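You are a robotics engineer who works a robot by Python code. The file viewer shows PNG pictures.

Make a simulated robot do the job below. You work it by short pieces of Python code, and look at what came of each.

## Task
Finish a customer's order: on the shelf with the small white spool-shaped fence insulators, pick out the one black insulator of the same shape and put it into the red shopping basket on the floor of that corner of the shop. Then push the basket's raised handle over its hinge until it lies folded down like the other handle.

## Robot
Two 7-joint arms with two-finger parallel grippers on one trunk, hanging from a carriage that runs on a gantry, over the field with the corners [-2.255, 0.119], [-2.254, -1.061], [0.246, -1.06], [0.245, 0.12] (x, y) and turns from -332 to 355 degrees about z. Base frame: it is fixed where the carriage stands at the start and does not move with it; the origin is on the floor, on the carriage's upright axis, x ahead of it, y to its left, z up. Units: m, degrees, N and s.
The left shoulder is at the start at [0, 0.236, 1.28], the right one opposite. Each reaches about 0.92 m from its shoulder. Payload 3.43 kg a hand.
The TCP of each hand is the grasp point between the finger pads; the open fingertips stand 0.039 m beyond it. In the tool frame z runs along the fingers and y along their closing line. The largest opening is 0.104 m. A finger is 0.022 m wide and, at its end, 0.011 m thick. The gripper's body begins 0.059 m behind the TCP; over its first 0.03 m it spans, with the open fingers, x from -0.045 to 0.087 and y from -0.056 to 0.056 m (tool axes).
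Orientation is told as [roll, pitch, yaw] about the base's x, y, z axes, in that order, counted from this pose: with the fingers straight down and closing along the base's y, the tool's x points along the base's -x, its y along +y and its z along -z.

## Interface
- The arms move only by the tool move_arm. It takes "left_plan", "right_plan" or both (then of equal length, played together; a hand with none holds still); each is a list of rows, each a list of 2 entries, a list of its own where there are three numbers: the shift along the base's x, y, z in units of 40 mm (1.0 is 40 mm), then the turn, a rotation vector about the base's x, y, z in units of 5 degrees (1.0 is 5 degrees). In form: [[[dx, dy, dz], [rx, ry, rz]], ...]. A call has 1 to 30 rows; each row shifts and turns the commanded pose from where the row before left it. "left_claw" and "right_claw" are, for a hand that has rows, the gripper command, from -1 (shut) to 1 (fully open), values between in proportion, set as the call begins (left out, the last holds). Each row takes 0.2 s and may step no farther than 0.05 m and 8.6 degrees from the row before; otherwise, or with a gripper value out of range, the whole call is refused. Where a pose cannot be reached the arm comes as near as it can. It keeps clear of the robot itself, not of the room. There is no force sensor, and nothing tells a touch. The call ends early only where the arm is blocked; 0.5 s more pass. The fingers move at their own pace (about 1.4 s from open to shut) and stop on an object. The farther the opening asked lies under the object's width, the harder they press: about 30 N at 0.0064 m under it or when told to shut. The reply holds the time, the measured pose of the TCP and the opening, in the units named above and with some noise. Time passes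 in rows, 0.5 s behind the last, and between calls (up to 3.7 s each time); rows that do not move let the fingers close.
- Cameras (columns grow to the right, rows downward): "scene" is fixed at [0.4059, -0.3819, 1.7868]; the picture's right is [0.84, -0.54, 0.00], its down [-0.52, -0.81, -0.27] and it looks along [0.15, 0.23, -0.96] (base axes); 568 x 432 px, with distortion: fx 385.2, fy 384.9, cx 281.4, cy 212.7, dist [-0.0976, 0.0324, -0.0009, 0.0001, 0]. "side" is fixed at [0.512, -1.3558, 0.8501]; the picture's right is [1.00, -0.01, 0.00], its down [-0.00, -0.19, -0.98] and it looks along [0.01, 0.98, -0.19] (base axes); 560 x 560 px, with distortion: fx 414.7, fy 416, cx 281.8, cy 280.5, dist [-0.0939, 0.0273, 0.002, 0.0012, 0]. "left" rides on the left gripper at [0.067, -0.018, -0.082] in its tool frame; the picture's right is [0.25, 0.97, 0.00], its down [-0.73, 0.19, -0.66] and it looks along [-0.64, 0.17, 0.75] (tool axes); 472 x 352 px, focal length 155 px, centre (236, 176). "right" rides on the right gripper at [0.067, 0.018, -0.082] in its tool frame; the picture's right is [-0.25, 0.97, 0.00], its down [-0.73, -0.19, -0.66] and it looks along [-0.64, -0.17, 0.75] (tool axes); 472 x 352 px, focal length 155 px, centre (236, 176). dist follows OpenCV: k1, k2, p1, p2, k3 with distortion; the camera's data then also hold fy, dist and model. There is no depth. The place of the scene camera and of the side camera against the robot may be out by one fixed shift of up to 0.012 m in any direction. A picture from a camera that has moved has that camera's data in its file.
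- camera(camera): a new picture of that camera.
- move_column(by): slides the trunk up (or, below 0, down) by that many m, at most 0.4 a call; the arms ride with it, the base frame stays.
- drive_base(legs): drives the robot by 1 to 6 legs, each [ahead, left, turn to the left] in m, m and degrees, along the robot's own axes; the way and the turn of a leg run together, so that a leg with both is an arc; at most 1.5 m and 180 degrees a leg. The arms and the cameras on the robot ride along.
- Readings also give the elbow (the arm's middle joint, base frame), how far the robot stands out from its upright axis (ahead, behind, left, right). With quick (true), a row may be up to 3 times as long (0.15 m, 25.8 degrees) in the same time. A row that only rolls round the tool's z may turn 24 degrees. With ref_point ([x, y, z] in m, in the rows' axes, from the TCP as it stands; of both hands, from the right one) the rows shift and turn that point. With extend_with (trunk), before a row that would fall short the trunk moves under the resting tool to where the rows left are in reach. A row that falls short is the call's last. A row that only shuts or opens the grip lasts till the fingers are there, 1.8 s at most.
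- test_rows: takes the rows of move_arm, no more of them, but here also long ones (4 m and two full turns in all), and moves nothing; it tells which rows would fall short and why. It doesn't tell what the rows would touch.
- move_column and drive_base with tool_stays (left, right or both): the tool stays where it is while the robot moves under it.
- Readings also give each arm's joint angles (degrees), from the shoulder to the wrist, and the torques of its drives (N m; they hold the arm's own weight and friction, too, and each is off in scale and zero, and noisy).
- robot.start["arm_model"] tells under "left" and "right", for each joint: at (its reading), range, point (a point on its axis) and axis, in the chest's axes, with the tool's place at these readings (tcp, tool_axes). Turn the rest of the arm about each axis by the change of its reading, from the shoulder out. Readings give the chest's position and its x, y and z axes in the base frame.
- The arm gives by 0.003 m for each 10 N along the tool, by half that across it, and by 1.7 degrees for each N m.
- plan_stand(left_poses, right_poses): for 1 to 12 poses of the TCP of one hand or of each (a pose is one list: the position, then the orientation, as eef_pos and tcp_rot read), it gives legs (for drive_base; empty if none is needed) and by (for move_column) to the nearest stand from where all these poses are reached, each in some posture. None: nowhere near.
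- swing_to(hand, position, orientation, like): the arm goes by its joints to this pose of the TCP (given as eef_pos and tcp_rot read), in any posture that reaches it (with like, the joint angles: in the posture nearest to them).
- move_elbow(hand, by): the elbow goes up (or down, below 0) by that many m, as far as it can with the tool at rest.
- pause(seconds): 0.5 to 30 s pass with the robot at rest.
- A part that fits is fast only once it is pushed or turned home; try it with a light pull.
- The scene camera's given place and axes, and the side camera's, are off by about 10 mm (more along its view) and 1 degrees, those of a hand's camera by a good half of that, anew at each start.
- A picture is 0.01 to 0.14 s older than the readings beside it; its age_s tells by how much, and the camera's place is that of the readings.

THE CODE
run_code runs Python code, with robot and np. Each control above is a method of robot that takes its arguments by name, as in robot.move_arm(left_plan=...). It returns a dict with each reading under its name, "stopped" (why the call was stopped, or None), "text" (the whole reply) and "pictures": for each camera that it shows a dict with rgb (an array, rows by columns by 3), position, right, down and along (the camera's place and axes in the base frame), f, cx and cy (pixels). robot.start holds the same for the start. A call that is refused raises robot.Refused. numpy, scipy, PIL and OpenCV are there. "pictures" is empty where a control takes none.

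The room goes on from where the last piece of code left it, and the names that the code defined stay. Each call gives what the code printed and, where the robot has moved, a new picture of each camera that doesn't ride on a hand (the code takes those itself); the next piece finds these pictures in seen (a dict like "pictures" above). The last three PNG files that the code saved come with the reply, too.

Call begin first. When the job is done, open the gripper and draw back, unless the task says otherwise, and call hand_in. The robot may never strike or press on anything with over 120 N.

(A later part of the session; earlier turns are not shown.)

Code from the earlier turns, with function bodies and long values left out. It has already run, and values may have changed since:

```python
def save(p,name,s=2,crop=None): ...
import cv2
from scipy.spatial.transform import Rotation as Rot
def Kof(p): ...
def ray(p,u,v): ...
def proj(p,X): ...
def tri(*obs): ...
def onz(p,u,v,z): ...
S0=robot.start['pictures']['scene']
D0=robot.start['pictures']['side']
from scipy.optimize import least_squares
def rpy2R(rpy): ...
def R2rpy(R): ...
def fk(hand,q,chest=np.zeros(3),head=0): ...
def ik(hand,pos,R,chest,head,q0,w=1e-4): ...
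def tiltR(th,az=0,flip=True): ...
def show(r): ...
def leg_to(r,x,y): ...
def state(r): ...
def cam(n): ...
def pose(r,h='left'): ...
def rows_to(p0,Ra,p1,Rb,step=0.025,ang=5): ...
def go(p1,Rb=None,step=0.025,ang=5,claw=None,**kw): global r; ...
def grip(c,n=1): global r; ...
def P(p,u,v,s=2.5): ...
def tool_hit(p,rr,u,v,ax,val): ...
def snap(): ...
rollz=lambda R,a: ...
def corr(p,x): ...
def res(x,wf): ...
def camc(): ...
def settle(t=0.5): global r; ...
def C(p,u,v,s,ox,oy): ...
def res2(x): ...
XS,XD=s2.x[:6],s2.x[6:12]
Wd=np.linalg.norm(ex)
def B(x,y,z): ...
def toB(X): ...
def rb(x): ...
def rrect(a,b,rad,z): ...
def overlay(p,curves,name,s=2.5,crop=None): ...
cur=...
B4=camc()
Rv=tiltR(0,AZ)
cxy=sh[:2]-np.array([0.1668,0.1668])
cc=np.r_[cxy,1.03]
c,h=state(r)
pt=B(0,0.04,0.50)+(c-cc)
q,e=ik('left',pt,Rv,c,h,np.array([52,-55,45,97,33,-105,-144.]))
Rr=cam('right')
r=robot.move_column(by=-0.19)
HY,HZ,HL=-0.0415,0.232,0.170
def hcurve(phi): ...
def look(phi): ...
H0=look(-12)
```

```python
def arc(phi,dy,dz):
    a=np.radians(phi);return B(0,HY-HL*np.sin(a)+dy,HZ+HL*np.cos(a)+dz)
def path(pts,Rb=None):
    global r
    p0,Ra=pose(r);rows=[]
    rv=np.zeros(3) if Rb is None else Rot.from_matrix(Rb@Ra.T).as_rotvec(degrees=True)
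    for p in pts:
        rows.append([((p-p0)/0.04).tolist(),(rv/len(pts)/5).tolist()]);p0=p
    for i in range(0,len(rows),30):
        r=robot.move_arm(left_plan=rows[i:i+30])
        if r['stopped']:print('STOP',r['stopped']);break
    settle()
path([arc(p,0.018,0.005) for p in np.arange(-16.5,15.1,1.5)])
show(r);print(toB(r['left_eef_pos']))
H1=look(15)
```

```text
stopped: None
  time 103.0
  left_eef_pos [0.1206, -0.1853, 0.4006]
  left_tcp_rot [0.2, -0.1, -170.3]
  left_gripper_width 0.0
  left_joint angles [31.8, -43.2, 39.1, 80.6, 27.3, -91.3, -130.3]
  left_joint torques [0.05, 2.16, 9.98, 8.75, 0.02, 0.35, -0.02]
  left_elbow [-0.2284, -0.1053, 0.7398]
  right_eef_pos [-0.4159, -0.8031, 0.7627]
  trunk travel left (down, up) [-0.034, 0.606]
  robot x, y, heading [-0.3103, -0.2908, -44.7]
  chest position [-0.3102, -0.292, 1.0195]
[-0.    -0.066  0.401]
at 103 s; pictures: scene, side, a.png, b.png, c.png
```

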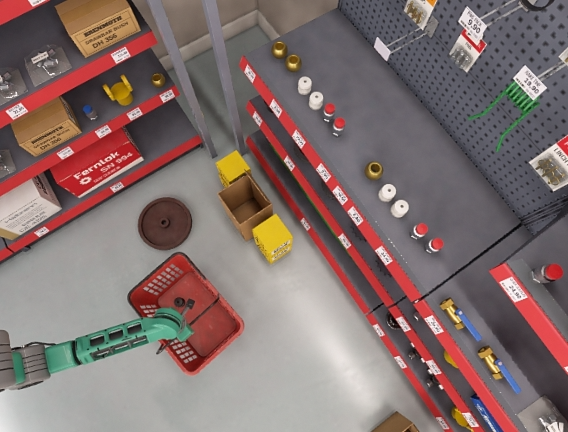

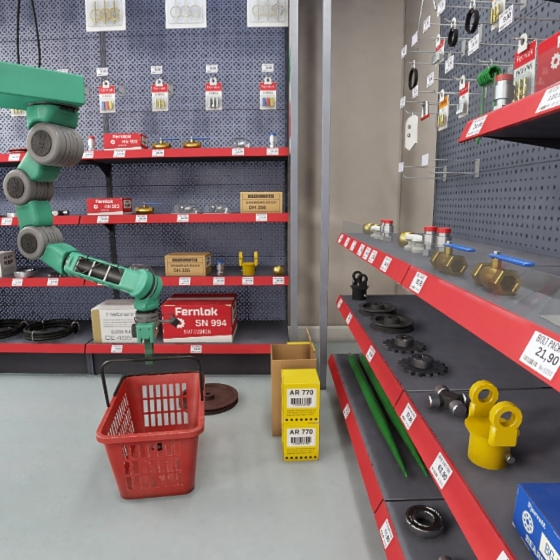

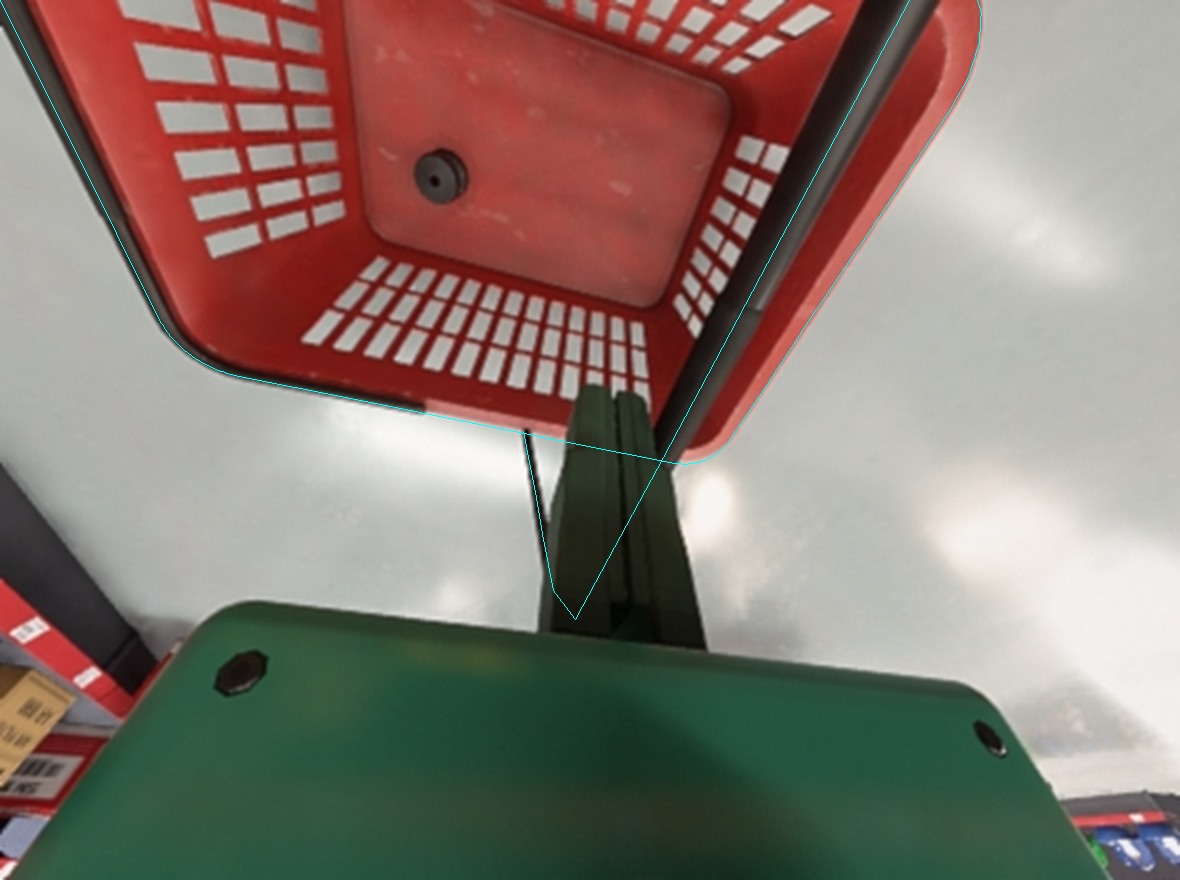

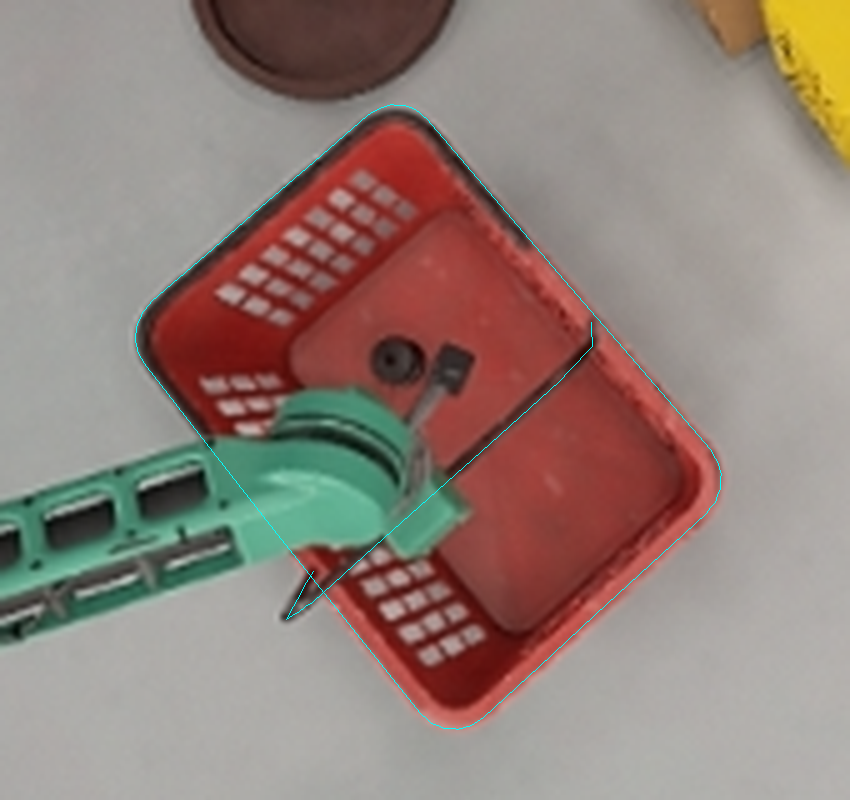

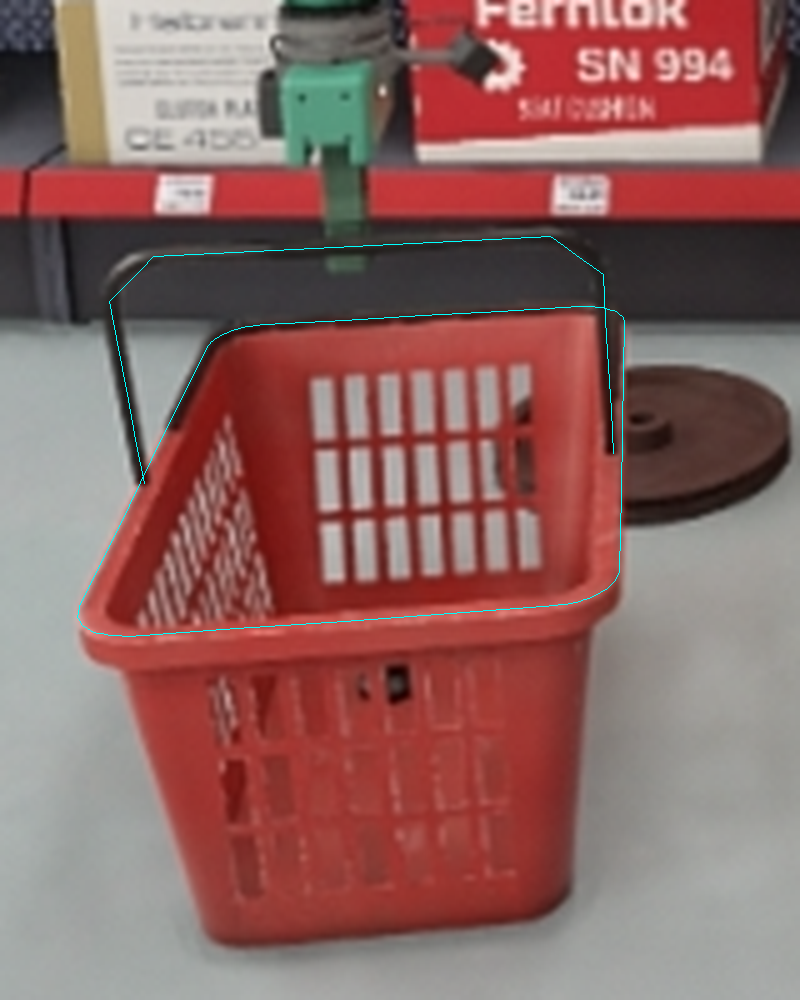

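```python
path([arc(p,0.018,0.005) for p in np.arange(16.5,48.1,1.5)])
print(r['stopped'],toB(r['left_eef_pos']),r['left_joint angles'])
H2=look(48)
```

```text
None [ 0.    -0.15   0.351] [17.6, -29.7, 34.4, 66.4, 24.6, -84.4, -118.8]
at 108 s; pictures: scene, side, a.png, b.png, c.png
```

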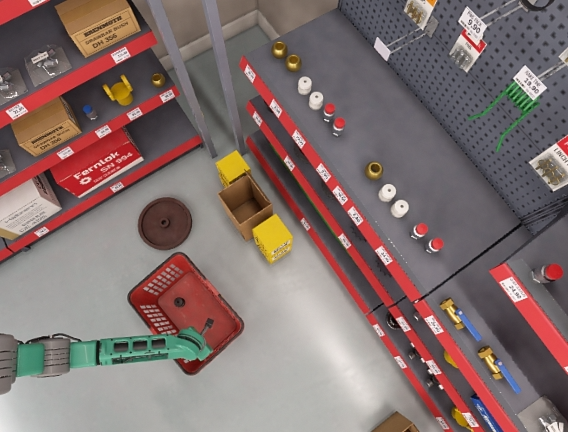

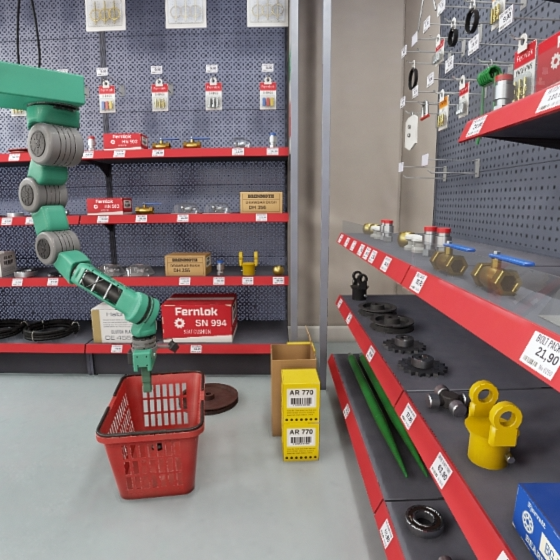

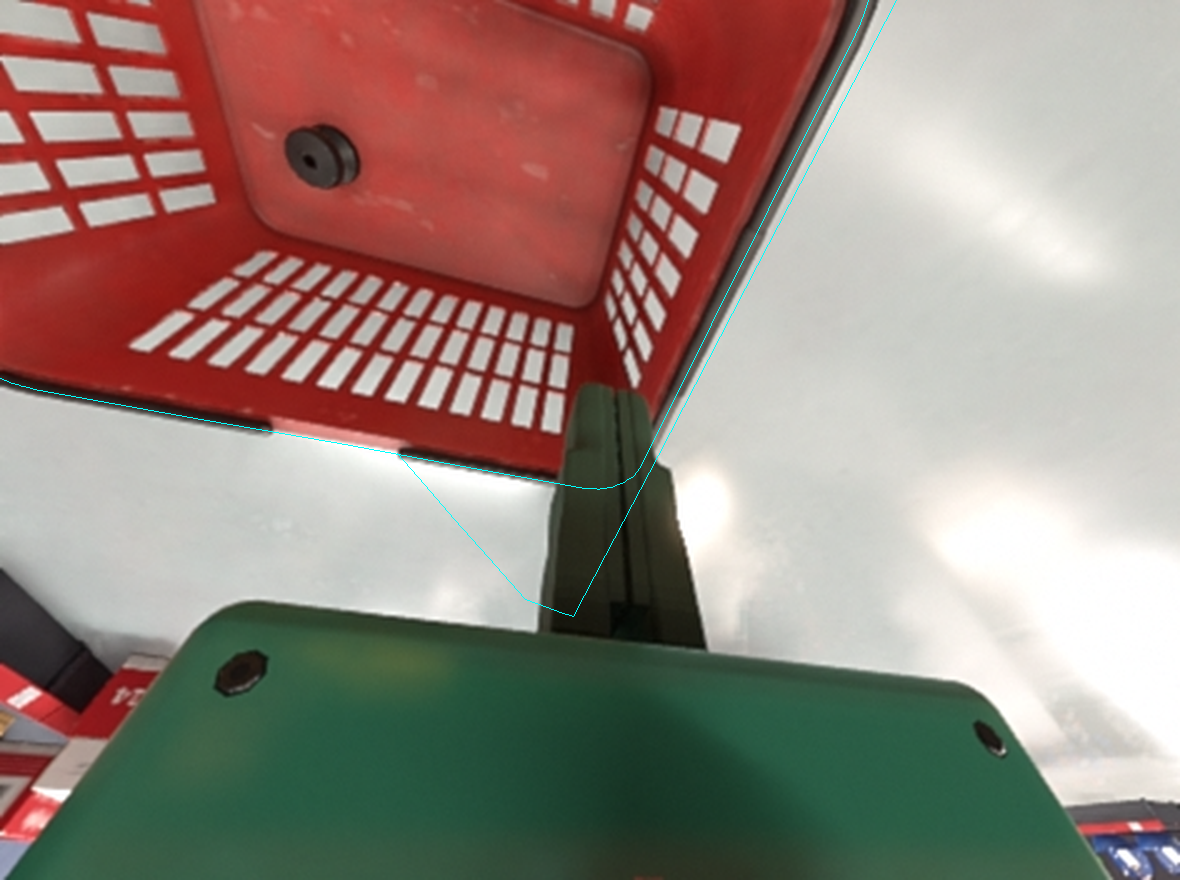

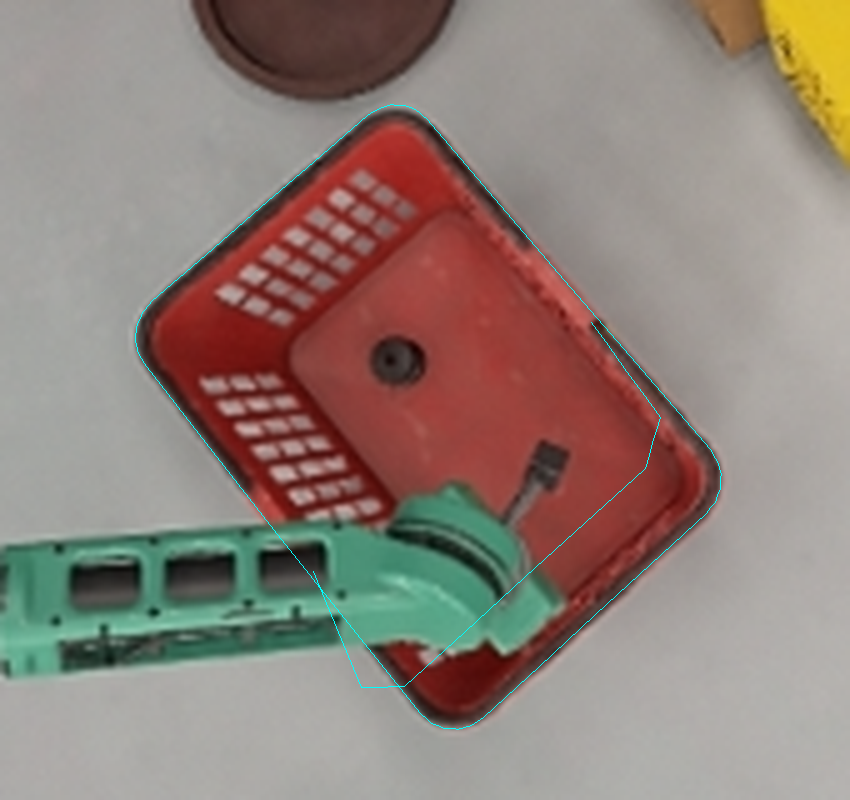

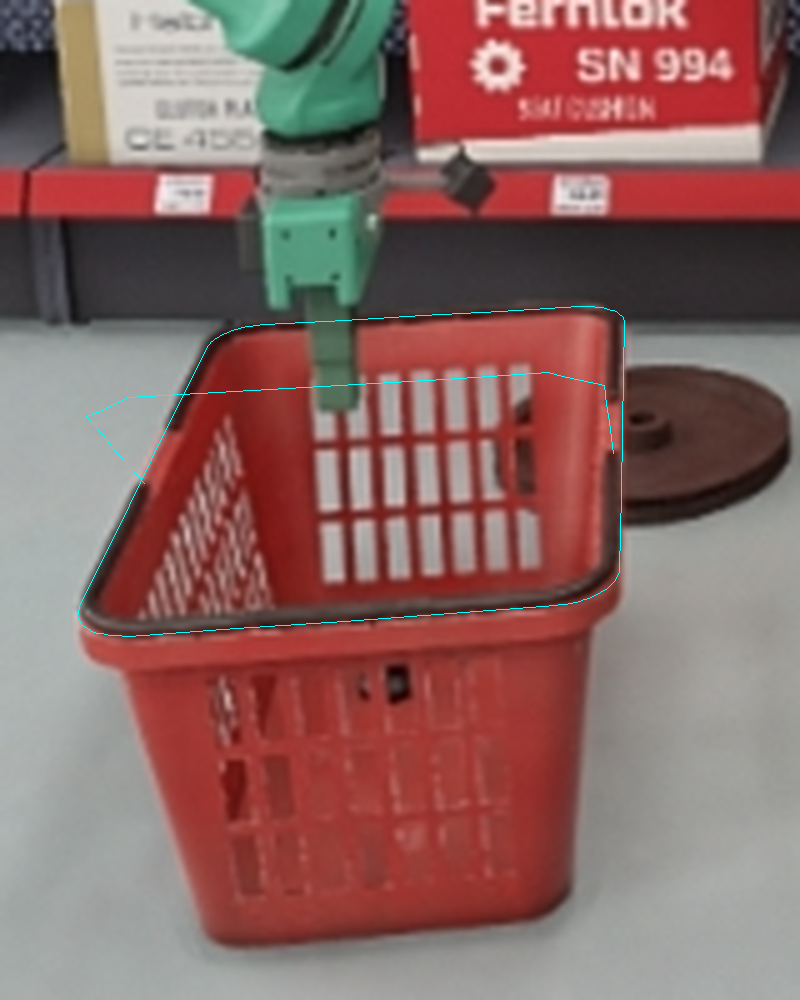

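```python
go(B(0,-0.06,0.48),Rv,claw=1);settle()
F1=camc();save(F1,'a.png',2.5)
r=robot.move_column(by=0.3)
r=robot.drive_base(legs=[leg_to(r,-0.45,-0.29)]);settle(2);show(r)
SF=corr(cam('scene'),XS);DF=corr(cam('side'),XD)
save(DF,'b.png',7,(85,360,220,510))
dif=lambda a,b:np.clip(np.abs(cv2.GaussianBlur(a.astype(float),(3,3),0)-cv2.GaussianBlur(b.astype(float),(3,3),0))*3,0,255)
im=np.zeros((560,568+560,3));im[:432,:568]=dif(SF['rgb'],S0['rgb']);im[:,568:]=dif(DF['rgb'],D0['rgb']);save({'rgb':im},'c.png',1.4)
bar=[P(H2,800,133),P(H2,718,300),C(DF,350,607,5,80,310),C(DF,470,600,5,80,310),C(SF,610,612,5,100,230)]
sb=least_squares(rb,[-0.2,0.23]);print('near bar',sb.x,sb.fun)
bar=[P(H0,280,150),P(H0,305,270),P(H1,100,185),P(B4,385,200),C(DF,420,314,5,80,310),C(SF,260,210,5,100,230)]
sb=least_squares(rb,[0.2,0.23]);print('far bar',sb.x,sb.fun)
```

```text
stopped: None
  time 118.3
  left_eef_pos [-0.02, -0.1761, 0.7787]
  left_tcp_rot [-0.1, 0.0, -170.1]
  left_gripper_width 0.1041
  left_joint angles [32.9, -50.8, 45.1, 92.5, 33.0, -105.1, -125.3]
  left_joint torques [-0.12, 1.66, 10.81, 9.35, 0.05, 0.34, 0.01]
  left_elbow [-0.3845, -0.1018, 1.0514]
  right_eef_pos [-0.5541, -0.8034, 1.0606]
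  trunk travel left (down, up) [-0.332, 0.308]
  robot x, y, heading [-0.4476, -0.2922, -44.3]
  chest position [-0.4493, -0.2905, 1.3175]
near bar [-0.214  0.233] [ 0.003  0.003  0.002  0.001 -0.008]
far bar [0.211 0.23 ] [-0.     0.    -0.001 -0.001  0.001  0.002]
at 118 s; pictures: scene, side, a.png, b.png, c.png
```

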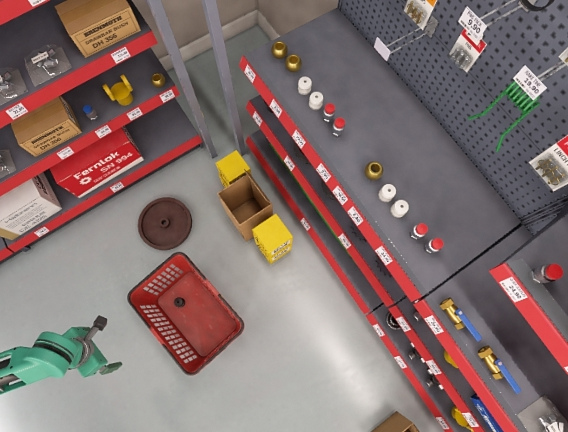

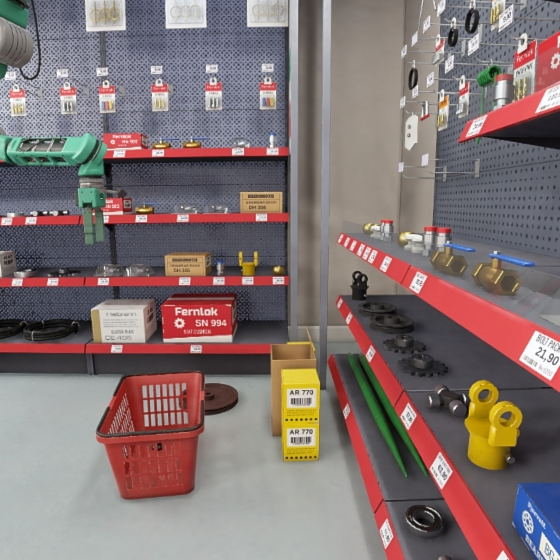

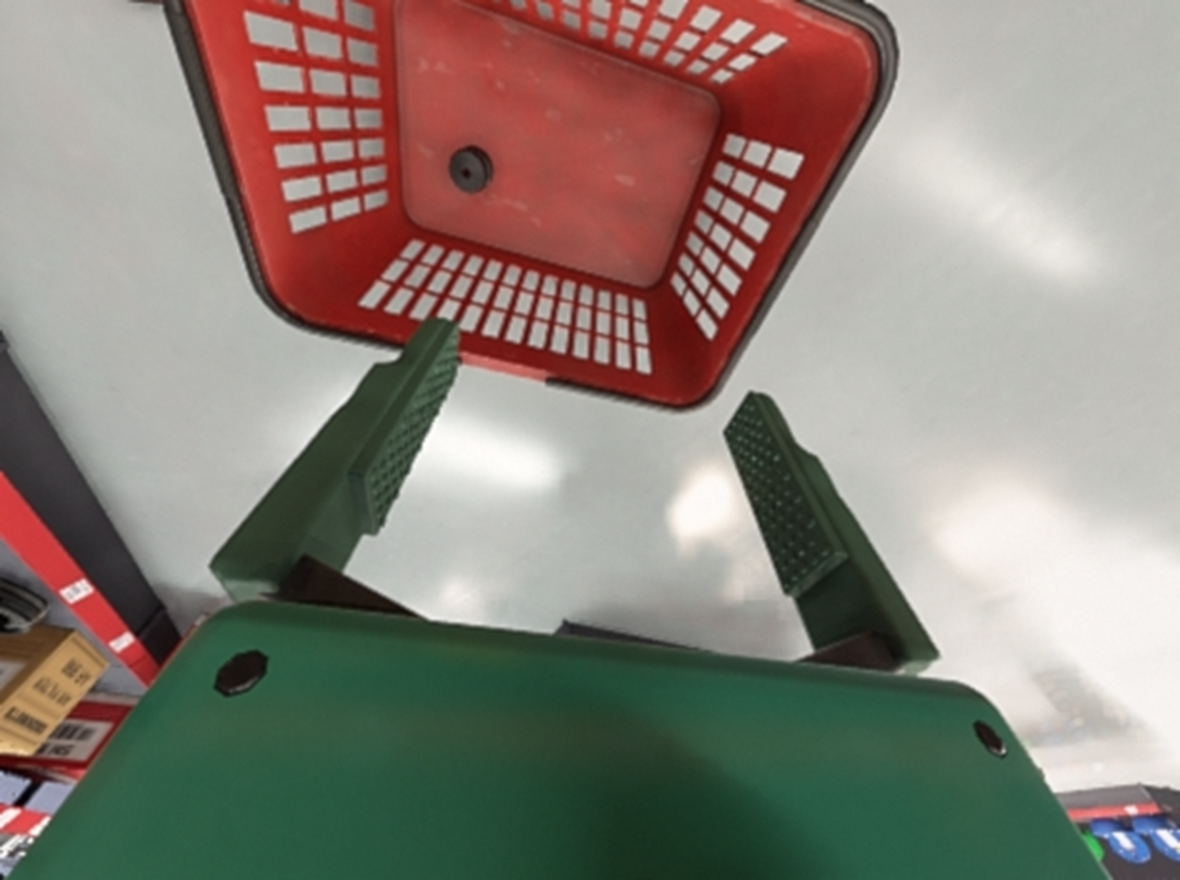

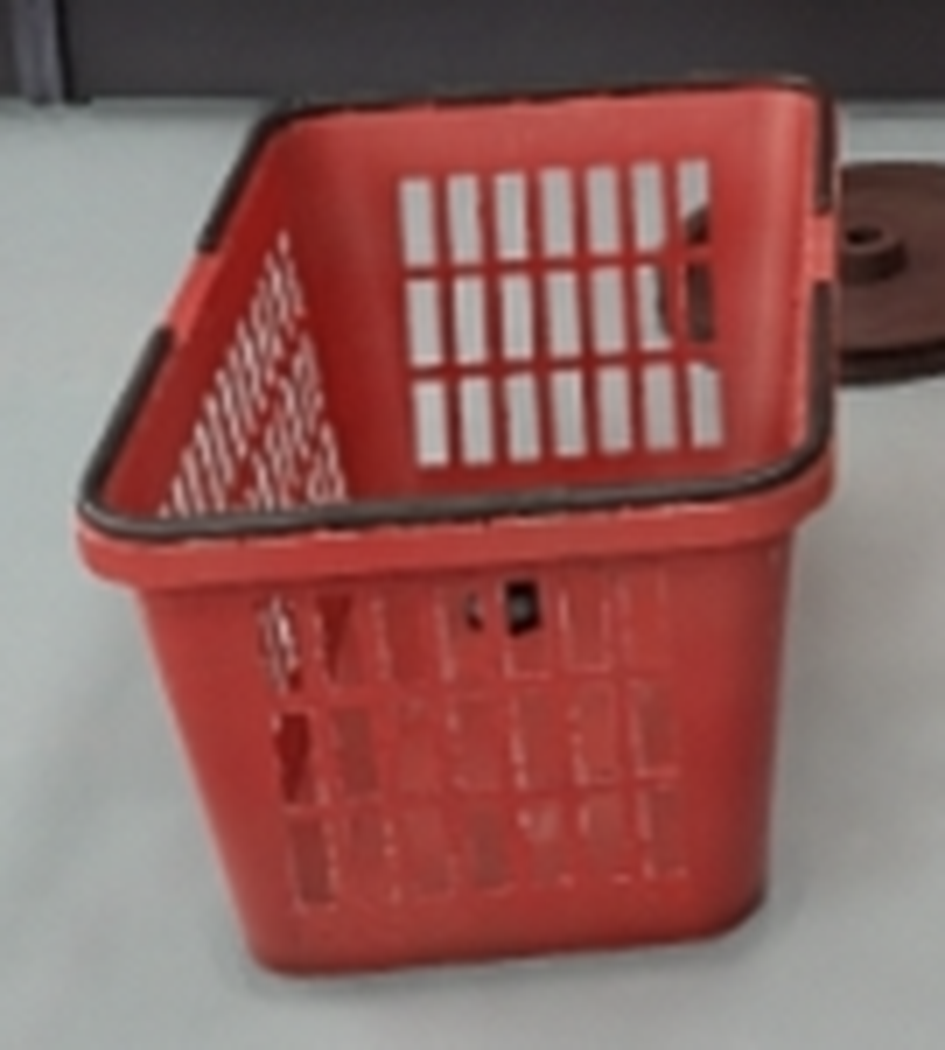

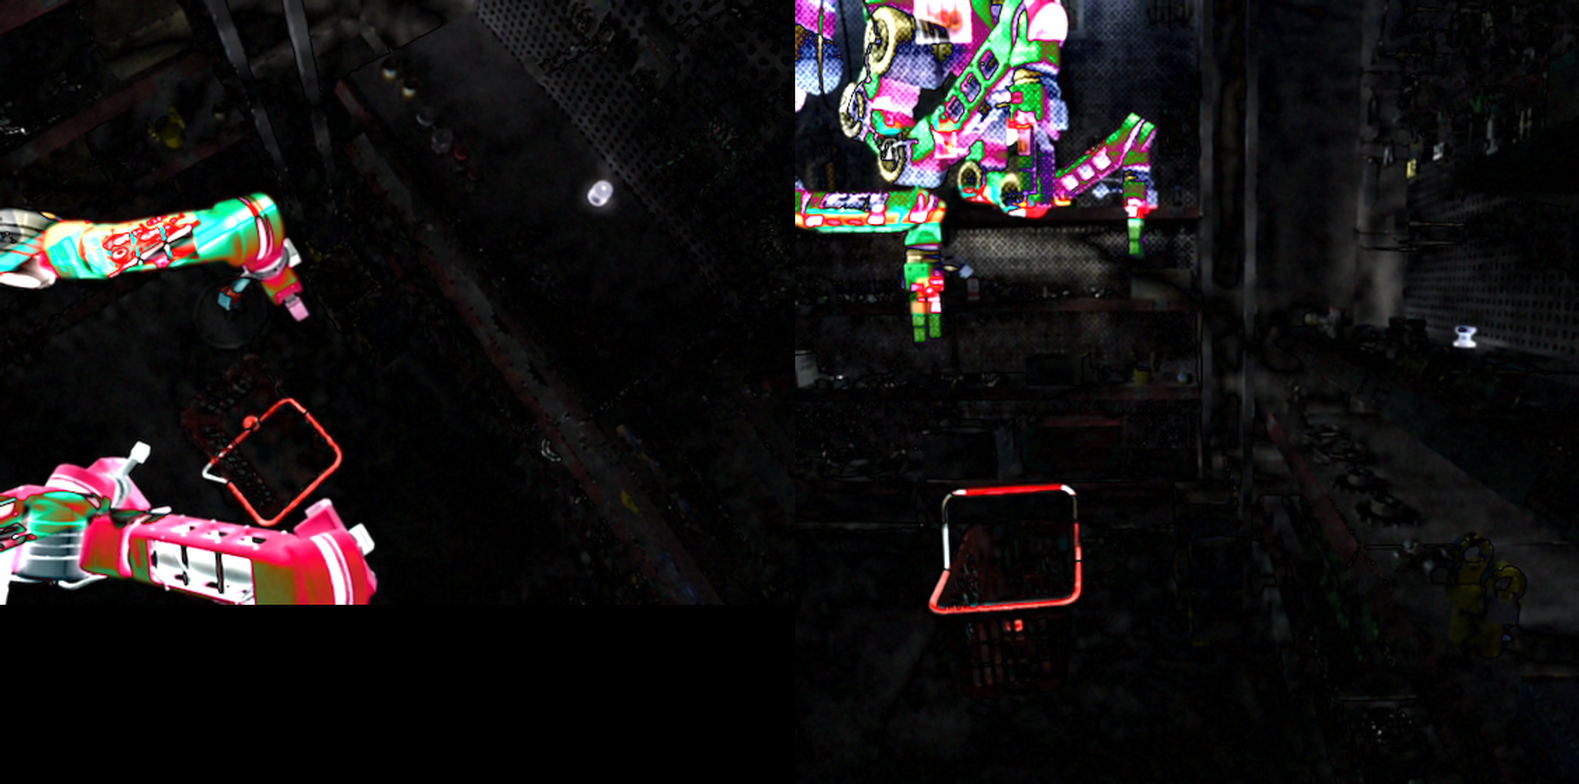

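Request:
hand_in()

```text
Handed in.
```

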